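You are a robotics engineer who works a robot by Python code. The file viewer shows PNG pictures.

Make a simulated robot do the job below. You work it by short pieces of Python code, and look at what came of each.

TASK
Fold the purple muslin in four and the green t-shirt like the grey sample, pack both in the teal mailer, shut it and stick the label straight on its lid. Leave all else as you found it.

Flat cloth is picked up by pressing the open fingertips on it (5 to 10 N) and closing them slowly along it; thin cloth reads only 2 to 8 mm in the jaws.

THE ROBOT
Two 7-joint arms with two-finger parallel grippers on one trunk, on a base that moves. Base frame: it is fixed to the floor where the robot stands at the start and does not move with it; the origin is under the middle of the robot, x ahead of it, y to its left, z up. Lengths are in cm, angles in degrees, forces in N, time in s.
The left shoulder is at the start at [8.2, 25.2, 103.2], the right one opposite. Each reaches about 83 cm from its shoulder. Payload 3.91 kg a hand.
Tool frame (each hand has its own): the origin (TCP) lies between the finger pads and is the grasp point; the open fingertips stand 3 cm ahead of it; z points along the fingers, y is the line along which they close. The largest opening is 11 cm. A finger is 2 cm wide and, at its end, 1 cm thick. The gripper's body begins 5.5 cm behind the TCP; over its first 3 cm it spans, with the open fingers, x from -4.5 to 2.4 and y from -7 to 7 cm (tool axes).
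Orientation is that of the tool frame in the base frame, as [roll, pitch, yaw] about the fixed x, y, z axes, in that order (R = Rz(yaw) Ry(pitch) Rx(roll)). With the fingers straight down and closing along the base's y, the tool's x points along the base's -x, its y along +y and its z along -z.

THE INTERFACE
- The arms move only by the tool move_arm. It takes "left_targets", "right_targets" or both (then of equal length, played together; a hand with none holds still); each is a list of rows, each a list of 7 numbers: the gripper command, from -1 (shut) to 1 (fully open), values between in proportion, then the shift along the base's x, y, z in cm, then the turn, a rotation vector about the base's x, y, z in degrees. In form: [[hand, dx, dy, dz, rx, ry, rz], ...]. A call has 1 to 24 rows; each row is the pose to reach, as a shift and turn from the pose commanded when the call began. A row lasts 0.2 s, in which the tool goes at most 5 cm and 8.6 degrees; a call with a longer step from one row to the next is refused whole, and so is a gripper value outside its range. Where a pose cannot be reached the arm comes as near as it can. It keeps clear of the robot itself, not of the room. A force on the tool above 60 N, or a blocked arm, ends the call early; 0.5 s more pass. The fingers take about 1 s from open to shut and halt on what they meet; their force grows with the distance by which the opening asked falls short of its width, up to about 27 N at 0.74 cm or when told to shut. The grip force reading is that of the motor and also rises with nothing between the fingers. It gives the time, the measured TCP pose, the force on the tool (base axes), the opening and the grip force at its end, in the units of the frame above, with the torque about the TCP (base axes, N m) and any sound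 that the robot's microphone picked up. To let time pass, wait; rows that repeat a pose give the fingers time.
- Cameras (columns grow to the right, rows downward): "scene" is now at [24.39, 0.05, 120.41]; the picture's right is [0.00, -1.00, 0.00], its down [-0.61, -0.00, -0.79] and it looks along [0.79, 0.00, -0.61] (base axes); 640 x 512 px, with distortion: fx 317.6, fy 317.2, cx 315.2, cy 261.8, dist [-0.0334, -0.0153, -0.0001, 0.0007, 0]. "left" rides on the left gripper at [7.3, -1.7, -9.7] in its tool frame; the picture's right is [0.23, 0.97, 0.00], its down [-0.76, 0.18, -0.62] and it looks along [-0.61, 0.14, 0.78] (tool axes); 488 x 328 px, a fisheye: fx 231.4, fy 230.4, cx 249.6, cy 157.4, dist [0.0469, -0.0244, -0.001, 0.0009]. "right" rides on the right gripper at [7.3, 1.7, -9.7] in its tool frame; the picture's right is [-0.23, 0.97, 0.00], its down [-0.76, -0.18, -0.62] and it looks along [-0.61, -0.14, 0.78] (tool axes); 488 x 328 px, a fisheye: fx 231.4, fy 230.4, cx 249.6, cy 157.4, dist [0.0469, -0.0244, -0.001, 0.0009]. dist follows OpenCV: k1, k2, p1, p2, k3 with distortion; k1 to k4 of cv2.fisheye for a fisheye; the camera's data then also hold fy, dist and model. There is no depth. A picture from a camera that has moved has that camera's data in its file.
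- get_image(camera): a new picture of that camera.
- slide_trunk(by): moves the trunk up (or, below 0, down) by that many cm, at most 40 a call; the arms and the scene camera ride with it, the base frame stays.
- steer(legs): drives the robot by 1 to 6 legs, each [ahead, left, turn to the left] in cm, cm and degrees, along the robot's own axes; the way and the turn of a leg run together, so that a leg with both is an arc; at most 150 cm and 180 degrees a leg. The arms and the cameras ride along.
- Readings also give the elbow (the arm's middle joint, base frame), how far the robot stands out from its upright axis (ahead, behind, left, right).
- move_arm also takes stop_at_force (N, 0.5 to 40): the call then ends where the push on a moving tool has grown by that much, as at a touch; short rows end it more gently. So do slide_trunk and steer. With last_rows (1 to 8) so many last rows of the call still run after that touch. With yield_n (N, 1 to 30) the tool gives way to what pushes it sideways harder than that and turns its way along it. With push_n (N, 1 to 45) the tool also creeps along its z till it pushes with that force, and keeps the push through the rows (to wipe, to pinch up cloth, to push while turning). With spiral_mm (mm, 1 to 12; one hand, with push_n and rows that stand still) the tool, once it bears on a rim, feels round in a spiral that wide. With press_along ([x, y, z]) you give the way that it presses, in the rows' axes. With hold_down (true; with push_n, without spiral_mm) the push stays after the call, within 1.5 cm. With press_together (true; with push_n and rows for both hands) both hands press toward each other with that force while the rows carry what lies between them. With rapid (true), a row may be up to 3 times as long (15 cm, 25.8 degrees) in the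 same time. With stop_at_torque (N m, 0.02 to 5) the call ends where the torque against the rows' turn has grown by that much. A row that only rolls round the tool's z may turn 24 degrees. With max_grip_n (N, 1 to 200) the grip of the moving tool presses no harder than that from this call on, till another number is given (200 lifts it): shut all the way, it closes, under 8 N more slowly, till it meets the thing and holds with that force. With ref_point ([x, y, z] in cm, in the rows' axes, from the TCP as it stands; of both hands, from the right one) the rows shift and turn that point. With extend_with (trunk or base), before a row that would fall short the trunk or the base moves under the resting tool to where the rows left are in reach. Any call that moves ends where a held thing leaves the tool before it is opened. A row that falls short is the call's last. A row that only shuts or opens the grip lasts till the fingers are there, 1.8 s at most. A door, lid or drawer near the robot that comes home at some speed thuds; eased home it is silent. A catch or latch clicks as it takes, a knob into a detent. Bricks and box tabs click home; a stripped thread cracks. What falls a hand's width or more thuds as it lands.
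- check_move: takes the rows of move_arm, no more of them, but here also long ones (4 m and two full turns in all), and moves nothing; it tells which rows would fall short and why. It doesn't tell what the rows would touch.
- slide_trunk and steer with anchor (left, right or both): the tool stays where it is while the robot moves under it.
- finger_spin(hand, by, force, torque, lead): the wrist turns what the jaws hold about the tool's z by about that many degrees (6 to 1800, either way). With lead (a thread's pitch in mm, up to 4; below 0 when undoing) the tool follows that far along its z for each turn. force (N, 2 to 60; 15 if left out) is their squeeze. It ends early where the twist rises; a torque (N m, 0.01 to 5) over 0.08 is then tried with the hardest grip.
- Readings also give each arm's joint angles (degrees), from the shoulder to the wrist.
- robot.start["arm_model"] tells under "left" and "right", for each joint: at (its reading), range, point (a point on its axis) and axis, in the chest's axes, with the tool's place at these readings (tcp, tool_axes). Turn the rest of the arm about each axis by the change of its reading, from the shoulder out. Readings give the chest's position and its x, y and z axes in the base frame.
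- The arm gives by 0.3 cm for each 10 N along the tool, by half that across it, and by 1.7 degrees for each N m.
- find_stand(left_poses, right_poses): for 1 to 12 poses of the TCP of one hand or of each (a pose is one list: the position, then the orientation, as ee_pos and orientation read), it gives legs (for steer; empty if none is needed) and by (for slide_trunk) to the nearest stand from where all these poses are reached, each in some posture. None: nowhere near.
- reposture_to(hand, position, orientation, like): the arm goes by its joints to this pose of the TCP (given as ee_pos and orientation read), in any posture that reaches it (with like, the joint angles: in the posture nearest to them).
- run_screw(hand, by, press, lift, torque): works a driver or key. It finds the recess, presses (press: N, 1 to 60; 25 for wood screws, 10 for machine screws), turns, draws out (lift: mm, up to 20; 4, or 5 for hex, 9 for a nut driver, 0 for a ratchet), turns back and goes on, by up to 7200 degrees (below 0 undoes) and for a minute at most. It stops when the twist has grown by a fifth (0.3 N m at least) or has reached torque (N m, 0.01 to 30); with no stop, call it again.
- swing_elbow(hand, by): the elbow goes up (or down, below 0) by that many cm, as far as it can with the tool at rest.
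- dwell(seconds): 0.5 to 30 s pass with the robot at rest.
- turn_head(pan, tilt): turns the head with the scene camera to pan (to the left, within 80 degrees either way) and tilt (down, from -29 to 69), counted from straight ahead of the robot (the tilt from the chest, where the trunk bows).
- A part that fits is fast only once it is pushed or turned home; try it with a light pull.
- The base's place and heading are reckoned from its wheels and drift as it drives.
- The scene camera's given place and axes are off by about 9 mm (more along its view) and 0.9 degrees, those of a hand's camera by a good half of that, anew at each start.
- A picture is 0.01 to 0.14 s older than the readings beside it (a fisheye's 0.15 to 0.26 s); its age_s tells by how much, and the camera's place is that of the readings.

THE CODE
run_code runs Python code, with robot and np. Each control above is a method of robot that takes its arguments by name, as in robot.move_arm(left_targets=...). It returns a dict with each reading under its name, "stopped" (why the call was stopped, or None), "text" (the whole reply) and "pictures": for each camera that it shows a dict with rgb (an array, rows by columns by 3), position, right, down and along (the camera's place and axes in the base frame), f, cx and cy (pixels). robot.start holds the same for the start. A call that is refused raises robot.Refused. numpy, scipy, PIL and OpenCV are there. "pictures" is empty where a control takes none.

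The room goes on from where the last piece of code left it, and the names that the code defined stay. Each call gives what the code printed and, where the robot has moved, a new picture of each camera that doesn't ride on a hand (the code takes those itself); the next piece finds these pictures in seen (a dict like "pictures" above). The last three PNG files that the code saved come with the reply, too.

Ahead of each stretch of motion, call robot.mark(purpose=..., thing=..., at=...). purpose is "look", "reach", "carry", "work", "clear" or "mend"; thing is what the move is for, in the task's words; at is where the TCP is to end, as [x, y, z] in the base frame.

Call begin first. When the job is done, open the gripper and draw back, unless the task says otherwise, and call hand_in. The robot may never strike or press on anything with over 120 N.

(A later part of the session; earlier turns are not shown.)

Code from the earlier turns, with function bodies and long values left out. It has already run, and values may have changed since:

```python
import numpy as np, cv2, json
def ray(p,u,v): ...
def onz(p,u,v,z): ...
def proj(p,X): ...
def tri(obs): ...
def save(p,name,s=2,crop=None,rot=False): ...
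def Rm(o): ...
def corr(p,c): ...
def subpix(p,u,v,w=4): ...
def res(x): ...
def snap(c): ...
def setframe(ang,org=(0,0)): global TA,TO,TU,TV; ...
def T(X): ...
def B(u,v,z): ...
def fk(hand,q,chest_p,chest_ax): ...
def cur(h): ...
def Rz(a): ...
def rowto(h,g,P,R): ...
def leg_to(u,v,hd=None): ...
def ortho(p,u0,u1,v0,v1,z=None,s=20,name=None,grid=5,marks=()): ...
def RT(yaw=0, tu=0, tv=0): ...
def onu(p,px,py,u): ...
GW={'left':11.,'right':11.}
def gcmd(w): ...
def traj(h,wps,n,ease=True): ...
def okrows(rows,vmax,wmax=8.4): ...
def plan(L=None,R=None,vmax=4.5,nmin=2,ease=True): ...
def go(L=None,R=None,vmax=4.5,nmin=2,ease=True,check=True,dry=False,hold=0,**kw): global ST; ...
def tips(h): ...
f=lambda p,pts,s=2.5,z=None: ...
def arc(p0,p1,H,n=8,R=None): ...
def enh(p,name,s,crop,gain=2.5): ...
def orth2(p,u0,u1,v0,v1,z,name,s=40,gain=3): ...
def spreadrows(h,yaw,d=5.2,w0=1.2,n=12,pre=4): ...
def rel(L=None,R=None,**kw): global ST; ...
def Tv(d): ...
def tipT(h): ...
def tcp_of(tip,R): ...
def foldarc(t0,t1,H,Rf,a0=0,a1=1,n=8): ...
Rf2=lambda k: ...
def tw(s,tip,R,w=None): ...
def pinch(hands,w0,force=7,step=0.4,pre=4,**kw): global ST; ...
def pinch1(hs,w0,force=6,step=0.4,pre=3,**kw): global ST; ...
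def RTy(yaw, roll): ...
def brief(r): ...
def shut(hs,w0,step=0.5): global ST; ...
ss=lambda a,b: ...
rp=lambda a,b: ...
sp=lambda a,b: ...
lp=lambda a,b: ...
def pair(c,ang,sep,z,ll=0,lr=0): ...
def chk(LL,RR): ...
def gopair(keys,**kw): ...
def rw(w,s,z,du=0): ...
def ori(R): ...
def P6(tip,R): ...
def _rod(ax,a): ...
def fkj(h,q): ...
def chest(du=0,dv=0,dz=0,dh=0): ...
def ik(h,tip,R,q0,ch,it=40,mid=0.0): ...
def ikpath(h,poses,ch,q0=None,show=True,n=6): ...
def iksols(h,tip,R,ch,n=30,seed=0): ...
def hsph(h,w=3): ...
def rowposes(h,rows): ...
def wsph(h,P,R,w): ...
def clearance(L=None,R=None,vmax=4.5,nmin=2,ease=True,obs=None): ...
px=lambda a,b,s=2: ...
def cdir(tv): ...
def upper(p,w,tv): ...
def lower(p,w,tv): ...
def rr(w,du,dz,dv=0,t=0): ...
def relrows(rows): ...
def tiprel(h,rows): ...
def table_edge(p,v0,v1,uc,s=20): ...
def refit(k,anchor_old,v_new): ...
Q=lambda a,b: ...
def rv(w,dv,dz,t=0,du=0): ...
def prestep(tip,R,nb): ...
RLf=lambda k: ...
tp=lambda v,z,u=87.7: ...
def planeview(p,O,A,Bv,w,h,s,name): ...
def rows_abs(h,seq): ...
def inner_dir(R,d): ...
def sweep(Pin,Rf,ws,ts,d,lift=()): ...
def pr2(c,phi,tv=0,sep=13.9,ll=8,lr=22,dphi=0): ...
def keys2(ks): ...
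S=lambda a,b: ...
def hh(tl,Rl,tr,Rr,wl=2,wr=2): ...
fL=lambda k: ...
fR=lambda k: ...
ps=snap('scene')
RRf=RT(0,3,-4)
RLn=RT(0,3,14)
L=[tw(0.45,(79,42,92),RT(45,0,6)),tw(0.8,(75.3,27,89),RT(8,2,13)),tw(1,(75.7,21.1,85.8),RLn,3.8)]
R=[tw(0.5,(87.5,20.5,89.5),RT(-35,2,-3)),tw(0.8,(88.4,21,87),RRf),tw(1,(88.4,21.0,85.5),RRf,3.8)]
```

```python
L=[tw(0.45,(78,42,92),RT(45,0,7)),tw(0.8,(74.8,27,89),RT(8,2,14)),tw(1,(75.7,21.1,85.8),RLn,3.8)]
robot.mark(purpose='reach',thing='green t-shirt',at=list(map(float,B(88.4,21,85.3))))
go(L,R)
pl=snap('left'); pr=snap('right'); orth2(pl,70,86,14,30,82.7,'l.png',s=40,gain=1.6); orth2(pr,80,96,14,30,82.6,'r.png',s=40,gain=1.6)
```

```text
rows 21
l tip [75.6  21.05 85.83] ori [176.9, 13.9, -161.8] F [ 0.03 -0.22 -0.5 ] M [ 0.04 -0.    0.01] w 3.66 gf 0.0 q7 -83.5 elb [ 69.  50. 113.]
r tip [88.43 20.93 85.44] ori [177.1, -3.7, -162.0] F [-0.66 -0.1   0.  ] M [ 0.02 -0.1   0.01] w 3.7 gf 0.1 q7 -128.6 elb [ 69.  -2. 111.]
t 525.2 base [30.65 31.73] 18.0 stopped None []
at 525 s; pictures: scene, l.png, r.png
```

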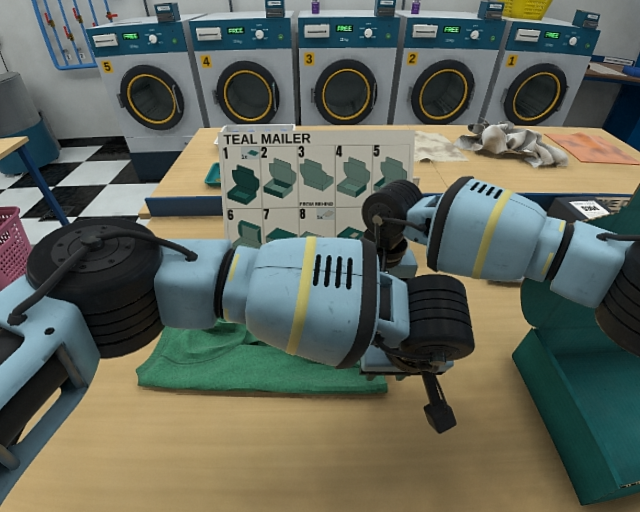

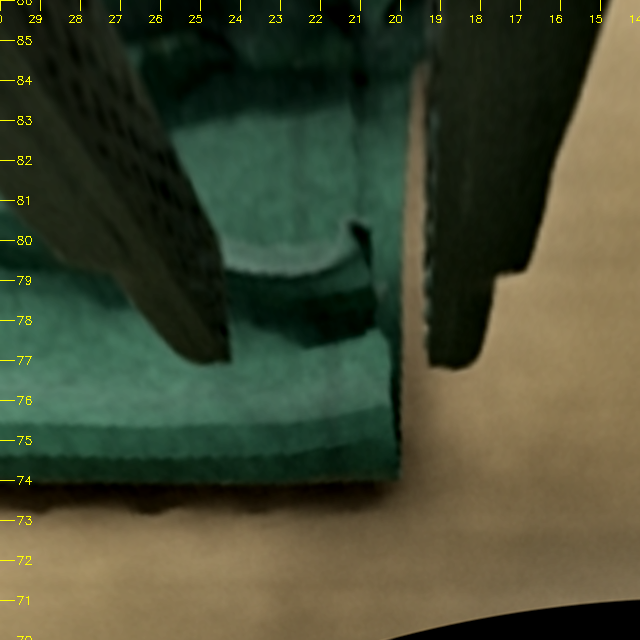

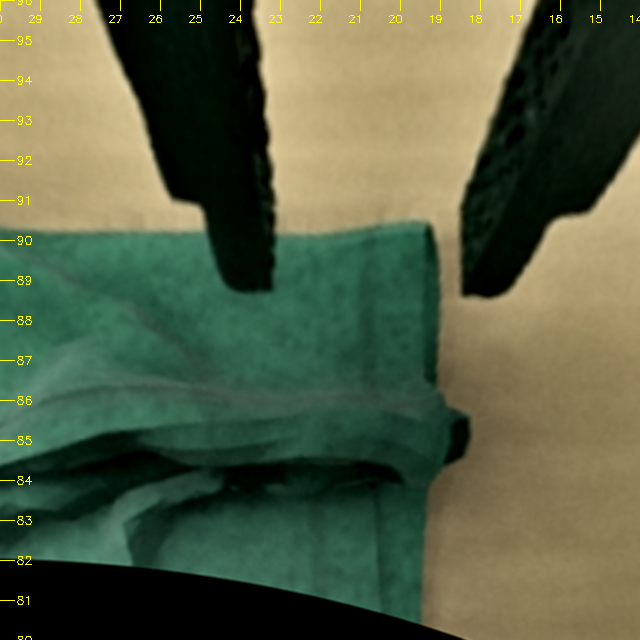

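```python
go([tw(1,(75.8,21.15,82.85),RLn,3.8)],[tw(1,(88.3,20.25,82.35),RRf,3.8)],vmax=1.5)
ws=(3.2,2.6,2.0,1.5,0.9,0,0)
rel(L=[(w,0,0,0) for w in ws],R=[(w,0,0,0) for w in ws])
pl=snap('left'); pr=snap('right'); save(pl,'l.png',2); save(pr,'r.png',2)
```

```text
rows 3
l tip [75.82 21.16 82.88] ori [177.0, 13.9, -162.2] F [-0.16  0.16  0.5 ] M [0.05 0.   0.01] w 3.66 gf 0.3 q7 -84.0 elb [ 69.  50. 111.]
r tip [88.23 20.32 82.38] ori [176.7, -3.8, -162.5] F [-0.44 -0.07  0.  ] M [ 0.01 -0.07  0.  ] w 3.7 gf 0.0 q7 -129.3 elb [ 68.  -3. 109.]
t 526.3 base [30.65 31.73] 18.0 stopped None []
l tip [75.83 21.23 82.94] ori [177.2, 13.9, -162.2] F [-0.04  0.54  2.3 ] M [ 0.02 -0.02  0.01] w 0.3 gf 16.6 q7 -84.0 elb [ 69.  50. 111.]
r tip [88.19 20.29 82.41] ori [176.7, -4.3, -162.5] F [-0.34 -0.41  0.6 ] M [ 0.07 -0.07 -0.02] w 0.22 gf 27.0 q7 -129.7 elb [ 68.  -3. 109.]
t 529.2 base [30.65 31.73] 18.0 stopped None []
at 529 s; pictures: scene, l.png, r.png
```

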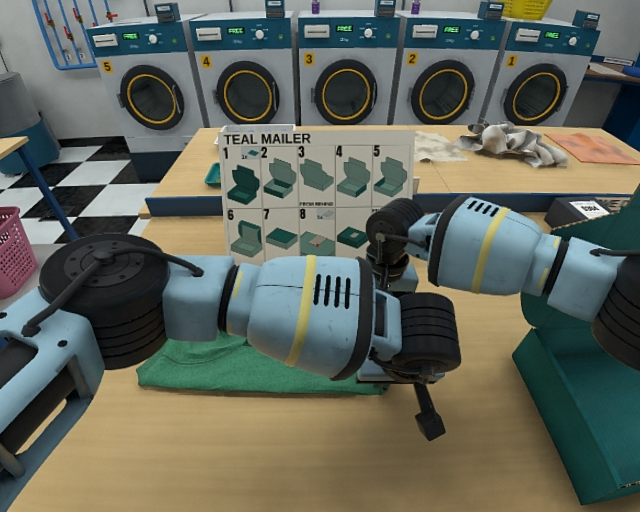

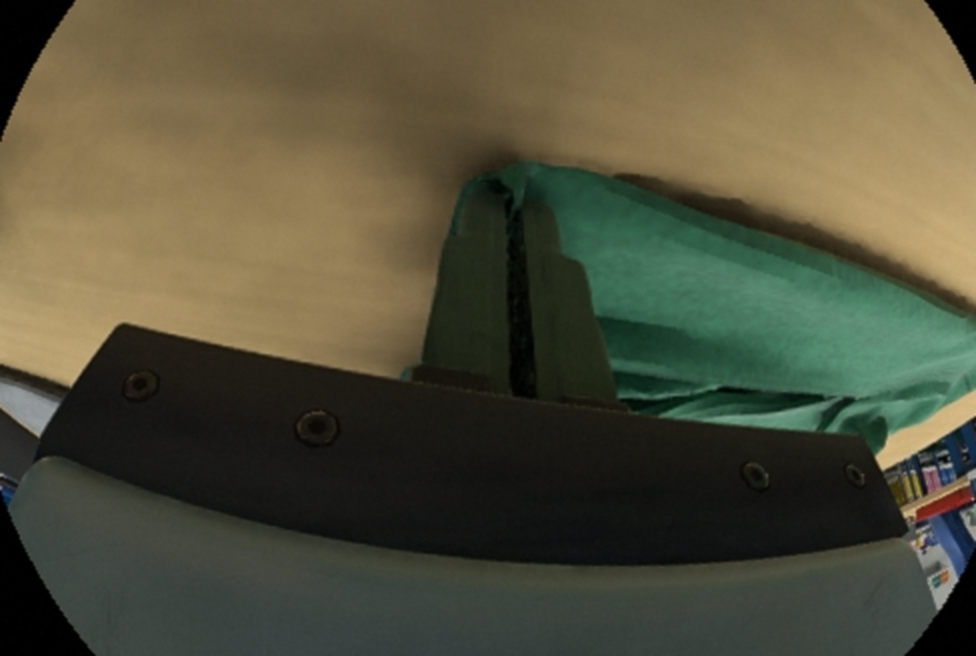

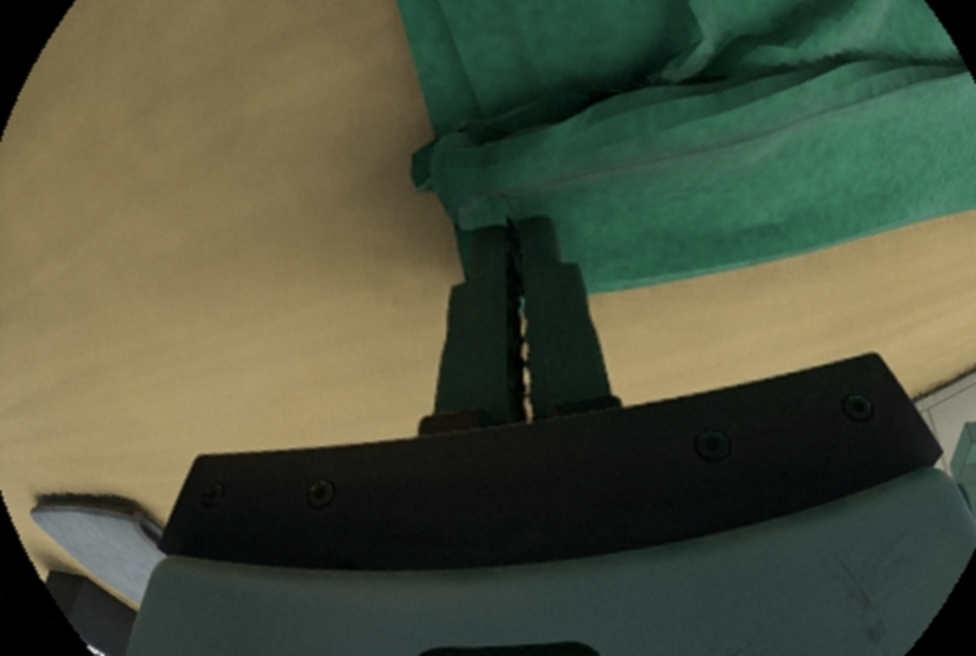

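```python
robot.mark(purpose='work',thing='green t-shirt',at=list(map(float,B(88.5,59,87.5))))
go([tw(0.5,(75.7,21.3,87),RT(0,3,14)),tw(1,(75.6,23.0,91.5),RT(0,2,14))],[tw(0.5,(88.3,20.4,86.7),RT(0,3,-4)),tw(1,(88.4,22.1,91.2),RT(0,2,-4))],vmax=2.2)
pl=snap('left'); pr=snap('right'); save(pl,'l.png',2); save(pr,'r.png',2)
```

```text
rows 6
l tip [75.64 22.95 91.4 ] ori [177.9, 14.0, -162.1] F [ 0.13  0.06 -0.7 ] M [0. 0. 0.] w 0.3 gf 17.0 q7 -83.8 elb [ 70.  53. 116.]
r tip [88.46 22.11 91.2 ] ori [178.1, -3.7, -162.1] F [-0.56 -0.45 -0.2 ] M [ 0.07 -0.07  0.  ] w 0.22 gf 26.5 q7 -126.7 elb [ 69.  -1. 114.]
t 530.9 base [30.65 31.73] 18.0 stopped None []
at 531 s; pictures: scene, l.png, r.png
```

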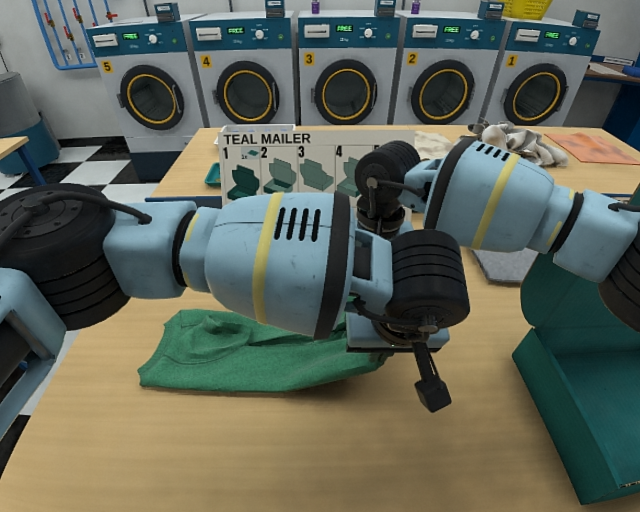

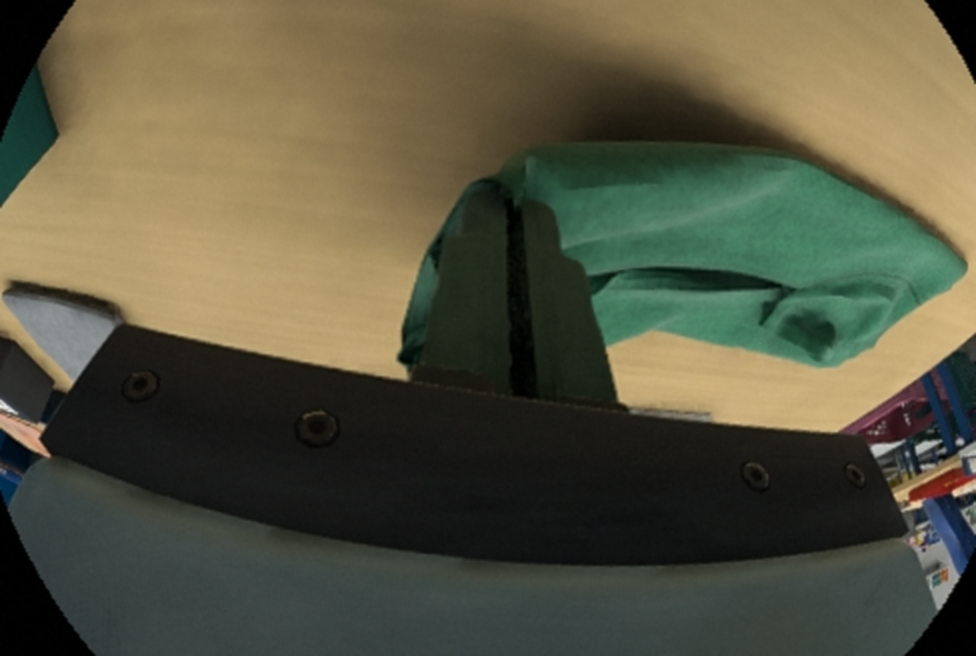

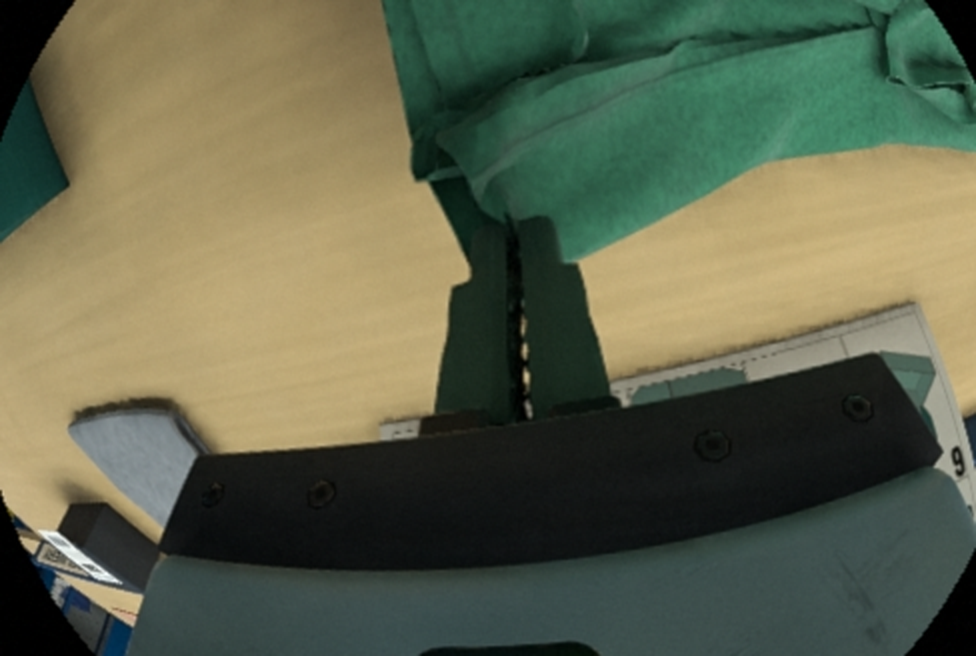

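```python
go([tw(0.5,(75.6,25.3,95.3),RT(0,0,14)),tw(1,(75.7,29.0,98.2),RT(0,-2,14))],[tw(0.5,(88.5,24.4,95.0),RT(0,0,-4)),tw(1,(88.6,28.1,97.9),RT(0,-2,-4))],vmax=2.6)
ST=robot.steer(legs=[leg_to(30.65,55.2)]); brief(ST)
ps=snap('scene'); pl=snap('left'); pr=snap('right'); save(pl,'l.png',2); save(pr,'r.png',2)
```

```text
rows 6
l tip [75.66 29.03 98.2 ] ori [-178.0, 14.1, -162.1] F [ 0.25 -0.19 -0.3 ] M [0.02 0.03 0.01] w 0.3 gf 16.9 q7 -85.6 elb [ 70.  61. 119.]
r tip [88.55 28.06 97.91] ori [-178.2, -4.1, -162.0] F [-0.47 -0.48 -0.2 ] M [ 0.09 -0.06  0.  ] w 0.22 gf 27.1 q7 -124.9 elb [ 70.   5. 118.]
t 532.7 base [30.65 31.73] 18.0 stopped None []
l tip [75.58 52.9  98.19] ori [-178.0, 14.1, -161.9] F [-0.19  0.06 -0.5 ] M [ 0.   -0.03 -0.01] w 0.3 gf 16.1 q7 -85.6 elb [ 70.  84. 119.]
r tip [88.52 52.04 97.9 ] ori [-177.8, -4.1, -161.9] F [-0.44 -0.07  0.  ] M [ 0.03 -0.06  0.  ] w 0.22 gf 27.1 q7 -124.9 elb [ 70.  29. 118.]
t 535.2 base [30.89 55.39] 18.3 stopped None []
at 536 s; pictures: scene, l.png, r.png
```

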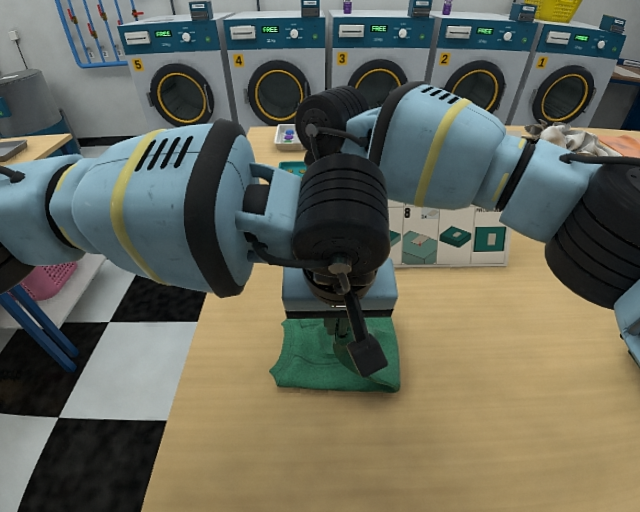

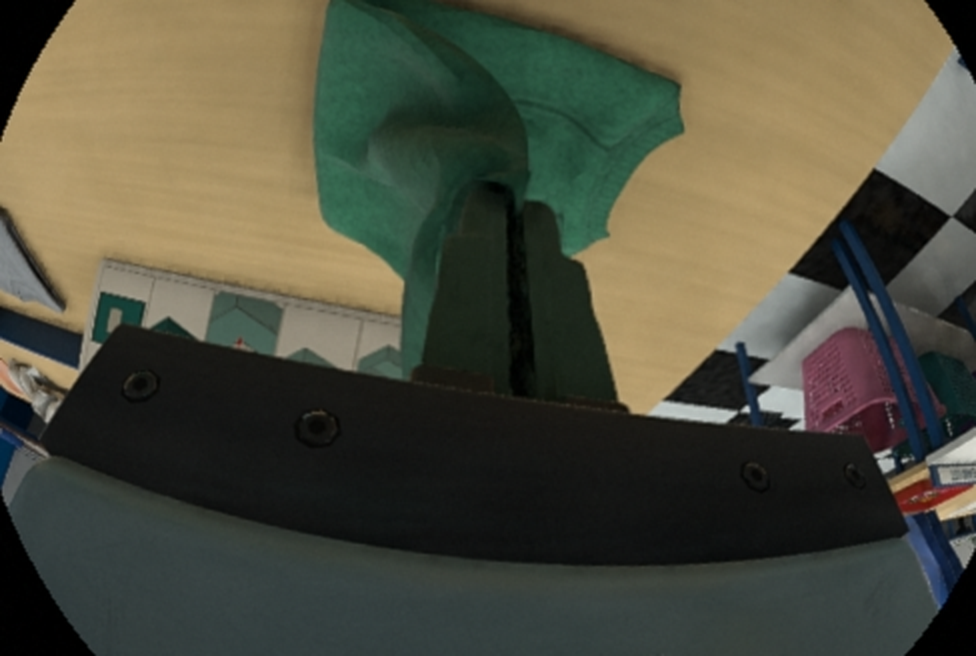

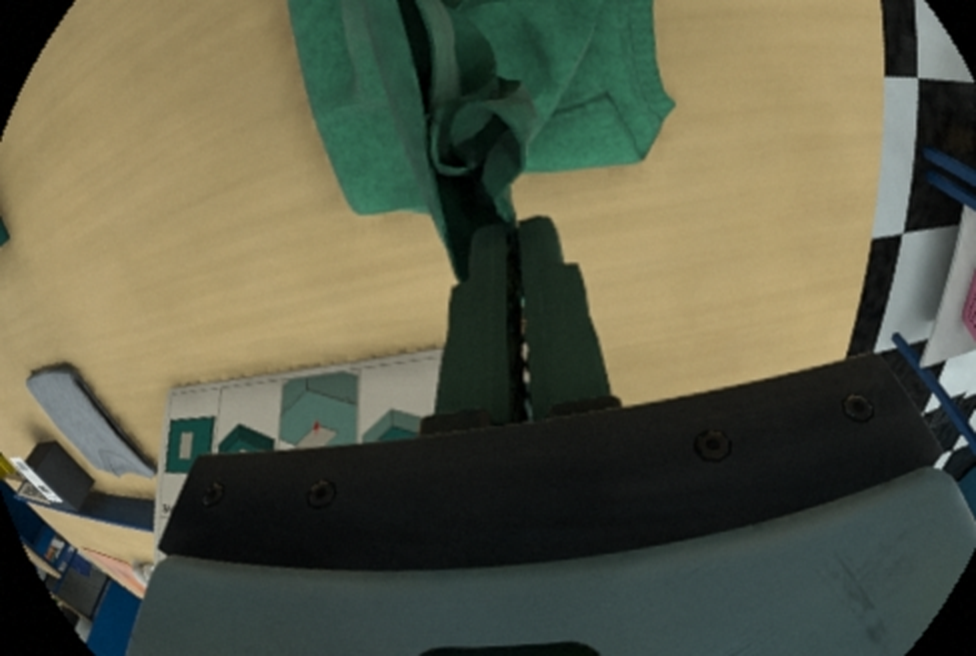

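```python
ortho(ps,66,98,33,70,z=82.6,s=22,name='o.png'); orth2(pl,68,96,36,68,82.8,'l.png',s=26,gain=1.6); orth2(pr,74,98,36,68,82.8,'r.png',s=26,gain=1.6)
```

```text
at 536 s; pictures: o.png, l.png, r.png
```

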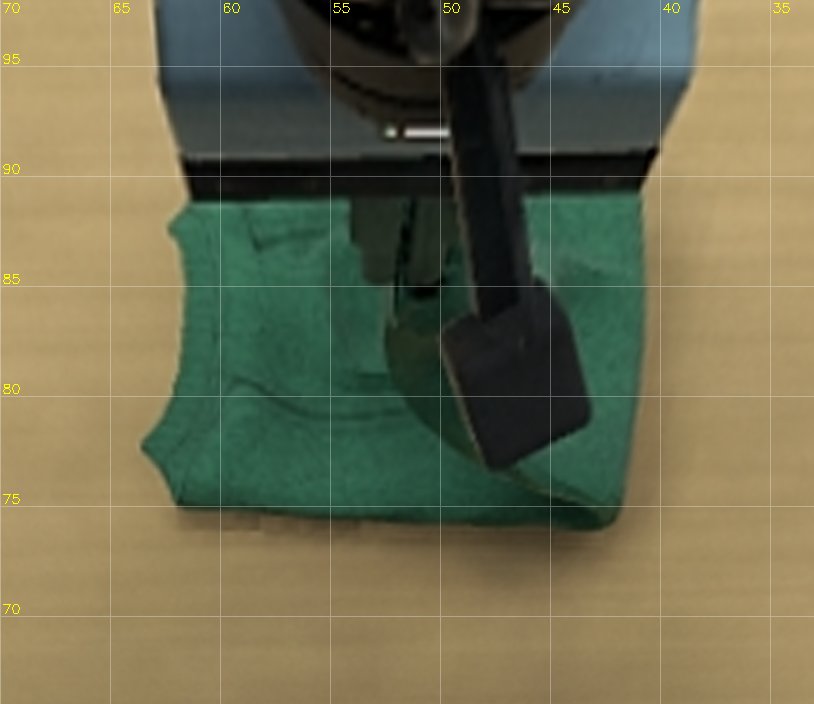

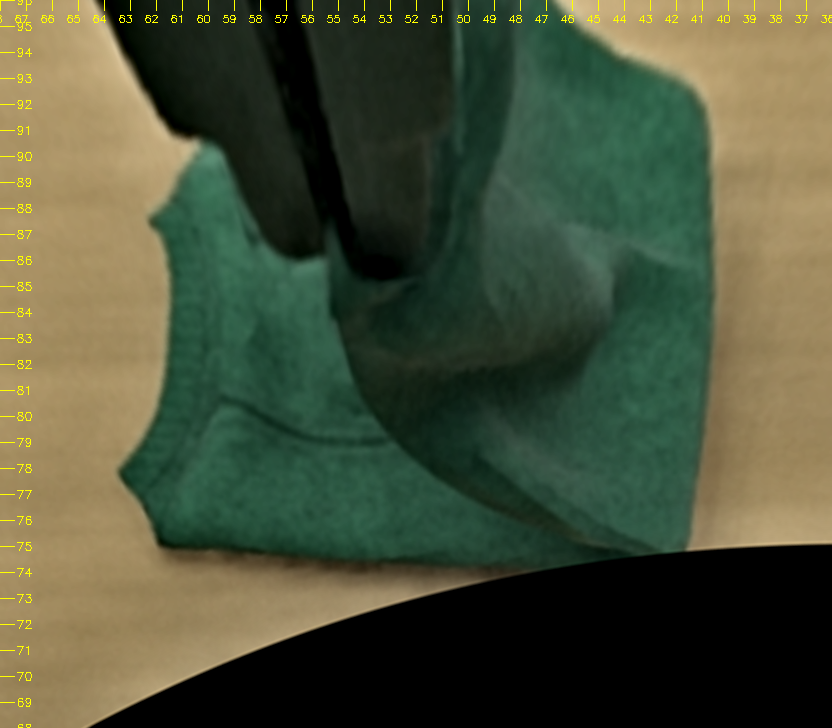

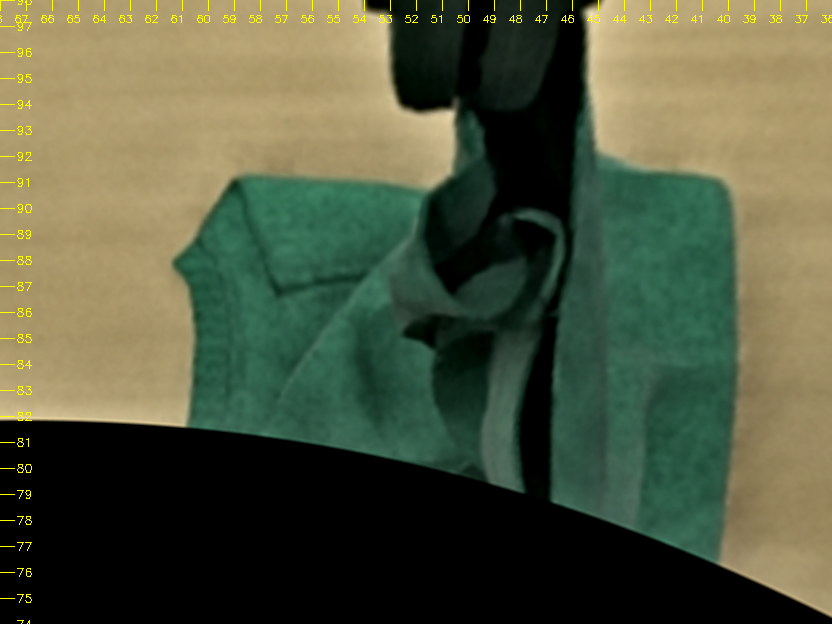

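```python
L=[tw(0.55,(76.2,56.8,91.5),RT(0,-3,14)),tw(1,(76.5,58.8,85.3),RT(0,-3,14))]
R=[tw(0.55,(89.0,55.6,91.2),RT(0,-3,-3)),tw(1,(89.3,57.3,85.0),RT(0,-3,-2))]
clearance(L,R); go(L,R,vmax=2.4)
ps=snap('scene'); pl=snap('left'); pr=snap('right'); save(pl,'l.png',2); save(pr,'r.png',2); ortho(ps,66,98,33,70,z=82.6,s=22,name='o.png')
```

```text
n 5 hand-hand [2. 2. 2. 2. 1.] {}
rows 9
l tip [76.5  58.73 85.35] ori [-177.0, 14.1, -162.0] F [0.03 0.1  0.1 ] M [ 0.01 -0.    0.  ] w 0.3 gf 16.5 q7 -87.1 elb [ 68.  90. 112.]
r tip [89.32 57.21 84.98] ori [-176.9, -2.0, -162.0] F [-1.04 -0.3   0.  ] M [ 0.07 -0.14  0.01] w 0.22 gf 27.1 q7 -126.9 elb [ 70.  36. 111.]
t 538.0 base [30.9  55.37] 18.3 stopped None []
at 538 s; pictures: scene, l.png, r.png, o.png
```

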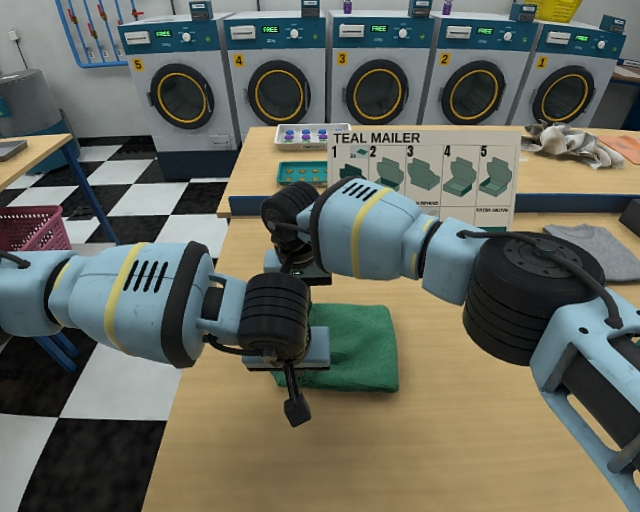

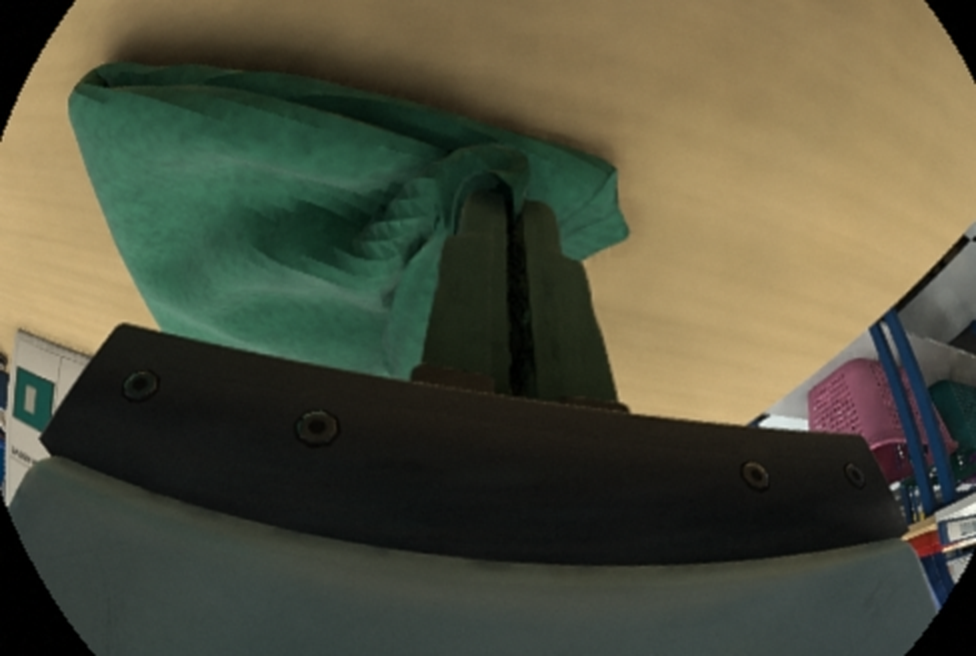

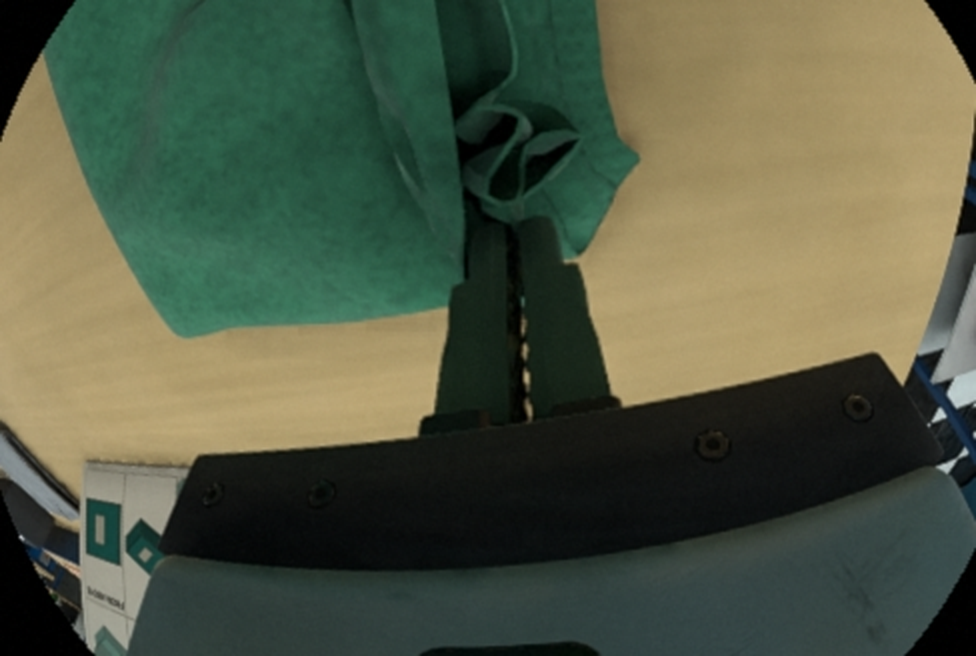

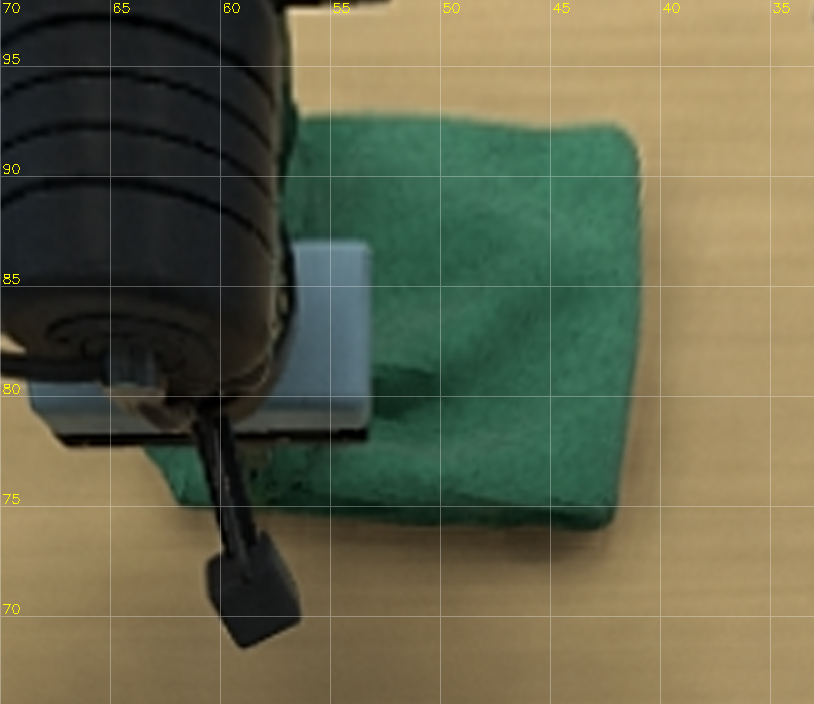

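```python
import linecache
def RLq(t): return RT(0,t,14)
def RRq(t): return RT(0,t,-2)
sl=[((76.5,59.6,85.0),RLq(-3),0),((76.5,59.9,84.8),RLq(-3),1.6),((76.5,61.0,84.7),RLq(-3),1.6),((76.5,62.2,84.6),RLq(-4),1.6),((76.5,63.4,84.7),RLq(-5),1.6),((76.5,64.0,85.8),RLq(-6),2.2),((76.5,63.0,87.3),RLq(-8),3.6),((76.5,61.3,87.5),RLq(-9),5.2)]
sr=[((89.3,58.0,84.7),RRq(-3),0),((89.3,58.2,84.5),RRq(-3),1.6),((89.3,59.3,84.4),RRq(-3),1.6),((89.3,60.5,84.3),RRq(-4),1.6),((89.3,61.7,84.4),RRq(-5),1.6),((89.3,62.3,85.5),RRq(-6),2.2),((89.3,61.3,87.0),RRq(-8),3.6),((89.3,59.4,87.2),RRq(-9),5.2)]
a=dict(left_targets=rows_abs('left',sl),right_targets=rows_abs('right',sr))
t=robot.check_move(**a)['text']; print(t)
if 'every' in t:
    ST=robot.move_arm(**a); GW['left']=GW['right']=5.2; brief(ST)
    pl=snap('left'); pr=snap('right'); save(pl,'l.png',2); save(pr,'r.png',2)
```

```text
right hand would fall short: row 6, 7 (row 6: the arm would meet the robot's body; short by 1.3 cm and 1.0 degrees; another posture of the arm reaches the last pose; with extend_with the robot looks for a place from which the rows are in reach)
at 538 s; pictures: scene
```

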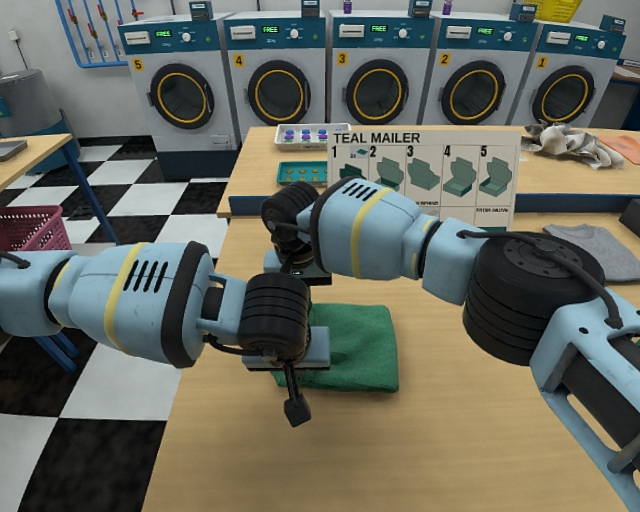

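```python
for tf,tn in[(2,18),(5,22),(8,25),(11,28)]:
    RLq=lambda t:RT(0,t,tn); RRq=lambda t:RT(0,t,tf)
    LL=[((76.5,63.4,84.7),RLq(-2)),((76.5,64,85.8),RLq(-3)),((76.5,61.3,87.5),RLq(-9)),((76.5,60.8,83.1),RLq(-9)),((76.5,58.8,83.1),RLq(-16)),((76.5,55,95),RLq(-8))]
    RRr=[((89.3,61.7,84.4),RRq(-2)),((89.3,62.3,85.5),RRq(-3)),((89.3,59.4,87.2),RRq(-9)),((89.3,58.8,82.7),RRq(-9)),((89.3,56.8,82.8),RRq(-16)),((89.3,53,95),RRq(-8))]
    print(tf,tn,hh(*LL[3],*RRr[3],5.2,5.2),chk(LL,RRr)[:160])
```

```text
2 18 1.1 every row is in reach
5 22 1.0 every row is in reach
8 25 0.8 every row is in reach
11 28 0.6 every row is in reach
at 538 s; pictures: scene
```

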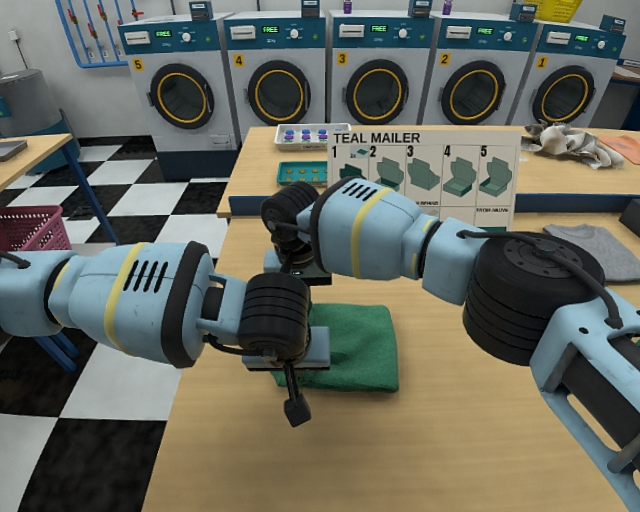

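```python
sl=[((76.5,59.6,85.0),RT(0,-2,15),0),((76.5,59.9,84.9),RT(0,-2,16),1.6),((76.5,61.0,84.8),RT(0,-2,17),1.6),((76.5,62.2,84.7),RT(0,-2,18),1.6),((76.5,63.4,84.8),RT(0,-2,19),1.6),((76.5,64.0,85.9),RT(0,-3,20),2.2),((76.5,63.0,87.3),RT(0,-6,21),3.6),((76.5,61.3,87.5),RT(0,-9,22),5.2)]
sr=[((89.3,58.0,84.7),RT(0,-2,-1),0),((89.3,58.2,84.5),RT(0,-2,0),1.6),((89.3,59.3,84.4),RT(0,-2,1),1.6),((89.3,60.5,84.3),RT(0,-2,2),1.6),((89.3,61.7,84.4),RT(0,-2,3),1.6),((89.3,62.3,85.5),RT(0,-3,4),2.2),((89.3,61.3,87.0),RT(0,-6,5),3.6),((89.3,59.4,87.2),RT(0,-9,5),5.2)]
a=dict(left_targets=rows_abs('left',sl),right_targets=rows_abs('right',sr))
t=robot.check_move(**a)['text']; print(t)
if 'every' in t:
    ST=robot.move_arm(**a); GW['left']=GW['right']=5.2; brief(ST)
    pl=snap('left'); pr=snap('right'); save(pl,'l.png',2); save(pr,'r.png',2)
```

```text
every row is in reach
l tip [76.52 61.26 87.44] ori [-170.8, 21.6, -162.4] F [ 0.16 -0.47 -0.2 ] M [ 0.07 -0.    0.03] w 5.25 gf 0.0 q7 -85.4 elb [ 67.  95. 113.]
r tip [89.29 59.4  87.28] ori [-171.3, 5.2, -162.2] F [ 0.06 -0.13 -0.4 ] M [ 0.01 -0.    0.  ] w 5.22 gf 0.1 q7 -119.3 elb [ 69.  38. 113.]
t 540.2 base [30.9  55.37] 18.3 stopped None []
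at 540 s; pictures: scene, l.png, r.png
```

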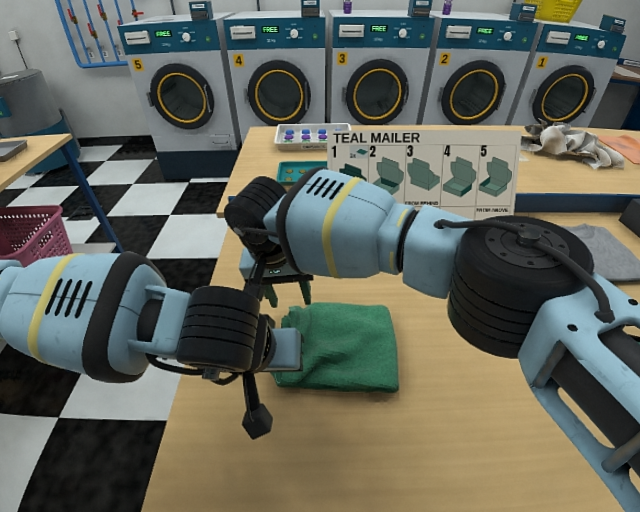

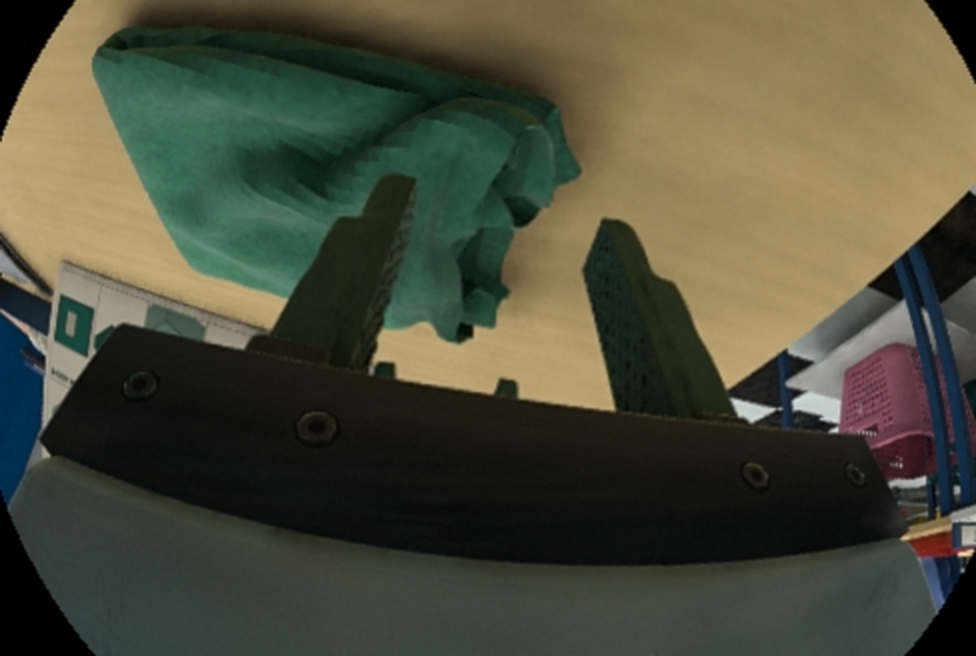

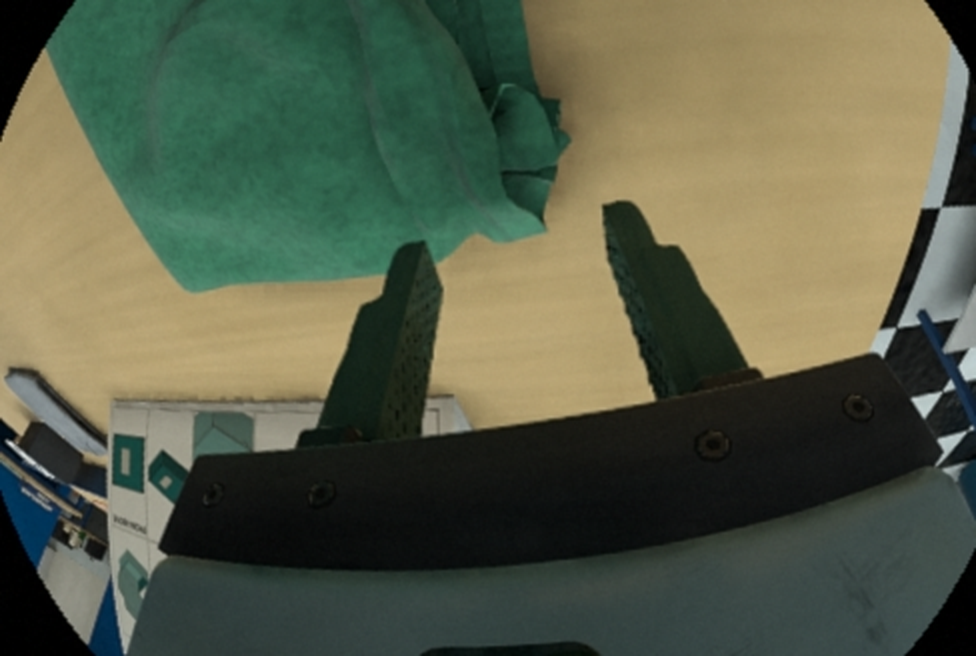

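```python
ps=snap('scene')
orth2(pl,70,94,50,68,83.3,'l.png',s=36,gain=1.8); orth2(pr,78,96,50,68,83.3,'r.png',s=40,gain=1.8); ortho(ps,68,98,35,68,z=84,s=26,name='o.png')
for n,(a,b_) in {'neckF':((508,293),(570,140)),'hemcorner':((458,342),(546,232))}.items():
    X,e=tri([(pl,*px(*a)),(pr,*px(*b_))]); print(n,T(X),e)
print(f(pl,[(580,174),(556,106),(540,125),(510,185)],2,z=82.6),f(pl,[(556,106),(540,125),(510,185)],2,z=84))
```

```text
neckF [88.17 61.62 81.94] [0.55, 0.55]
hemcorner [90.6  59.98 84.5 ] [0.16, 0.16]
[array([77.85, 63.4 , 82.6 ]), array([75.21, 61.81, 82.6 ]), array([76.17, 61.45, 82.6 ]), array([79.42, 60.92, 82.6 ])] [array([74.32, 61.79, 84.  ]), array([75.18, 61.48, 84.  ]), array([78.09, 60.99, 84.  ])]
at 540 s; pictures: l.png, r.png, o.png
```

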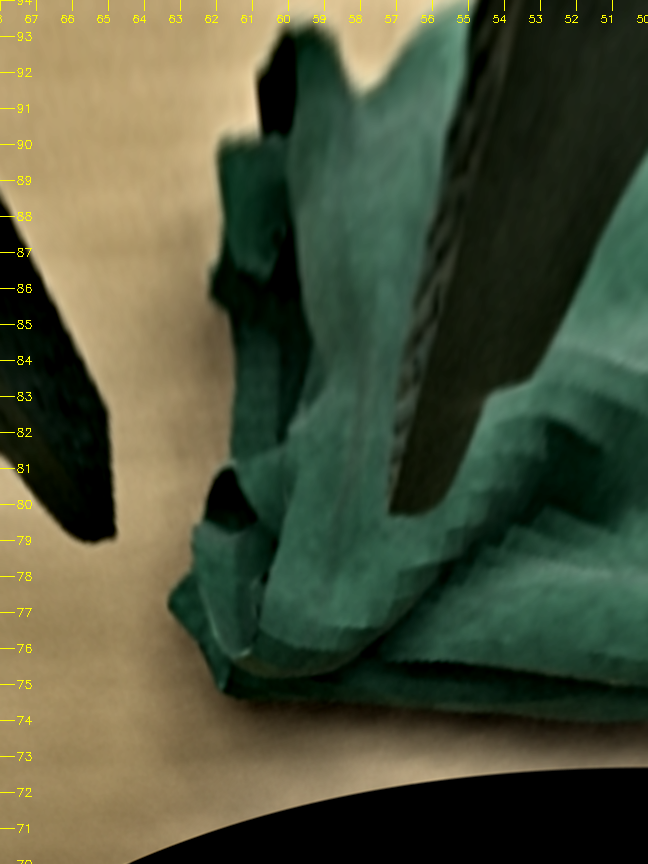

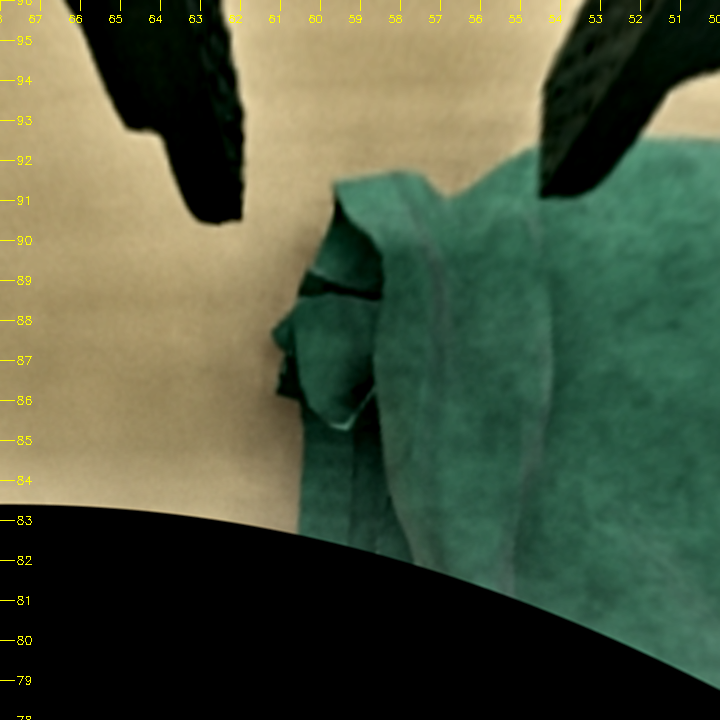

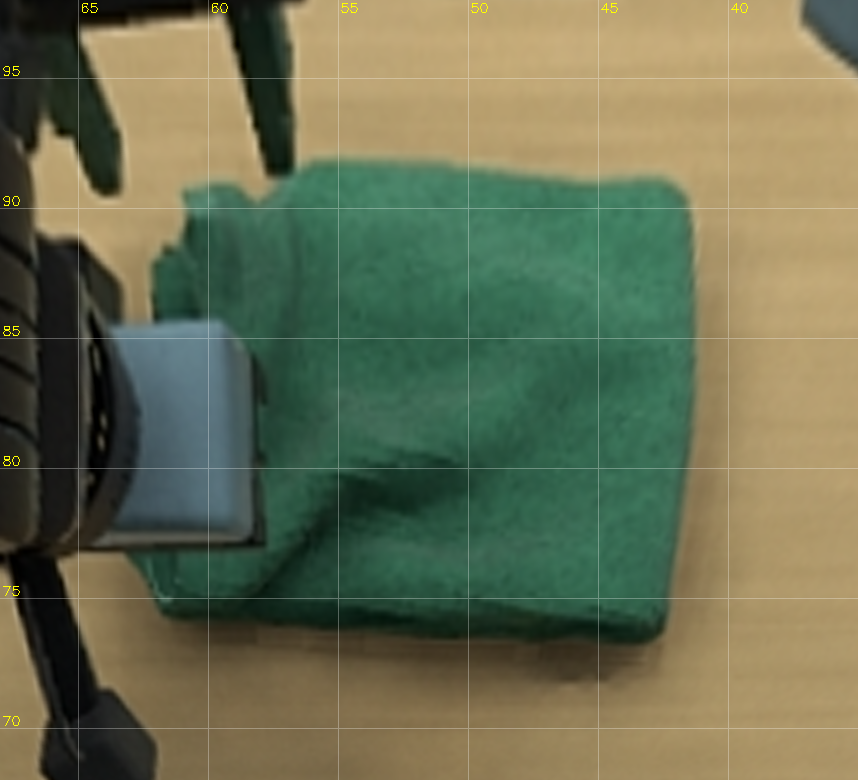

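```python
RLs=RT(0,-7,22); RRs=RT(0,-7,5)
tl=np.array([76.5,60.75,83.45]); tr=np.array([89.1,58.75,82.9])
L=[tw(0.5,tl+[0,0.2,2.3],RLs,6),tw(1,tl,RLs,6)];R=[tw(0.5,tr+[0,0.2,2.3],RRs,6),tw(1,tr,RRs,6)]
clearance(L,R)
robot.mark(purpose='reach',thing='green t-shirt',at=list(map(float,B(*tcp_of(tr,RRs)))))
go(L,R,vmax=1.6,nmin=4)
rel(L=[(6,0,-0.1*k,0) for k in range(1,5)],R=[(6,0,-0.1*k,0) for k in range(1,5)],push_n=4,press_along=[0,0,-1])
for h in('left','right'): print(h,[T(x).round(2) for x in tips(h)])
pl=snap('left'); pr=snap('right'); save(pl,'l.png',2); save(pr,'r.png',2)
```

```text
n 2 hand-hand [1. 1.] {}
rows 4
l tip [76.56 60.75 83.52] ori [-173.2, 22.6, -162.3] F [ 0.13 -0.25  0.3 ] M [ 0.03 -0.02  0.02] w 5.96 gf 0.1 q7 -81.8 elb [ 67.  93. 111.]
r tip [89.13 58.74 82.83] ori [-172.9, 4.8, -162.4] F [-0.51  0.06  0.6 ] M [-0.02 -0.08  0.02] w 6.03 gf 0.1 q7 -119.3 elb [ 69.  37. 110.]
t 541.4 base [30.9  55.37] 18.3 stopped None []
l tip [76.47 60.45 83.03] ori [-173.2, 22.5, -162.2] F [0.22 0.03 1.2 ] M [-0.01  0.01  0.01] w 5.96 gf 0.0 q7 -81.5 elb [ 67.  93. 110.]
r tip [89.03 58.36 82.5 ] ori [-172.9, 4.8, -162.4] F [-0.42  1.29  2.4 ] M [-0.04 -0.06  0.01] w 6.03 gf 0.1 q7 -119.0 elb [ 69.  37. 110.]
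t 542.6 base [30.9  55.37] 18.3 stopped None []
left [array([75.4 , 57.49, 82.97]), array([77.25, 57.49, 83.74]), array([75.68, 63.41, 82.32]), array([77.53, 63.41, 83.08])]
right [array([87.99, 55.37, 82.79]), array([89.99, 55.36, 82.96]), array([88.08, 61.35, 82.05]), array([90.08, 61.34, 82.22])]
at 543 s; pictures: scene, l.png, r.png
```

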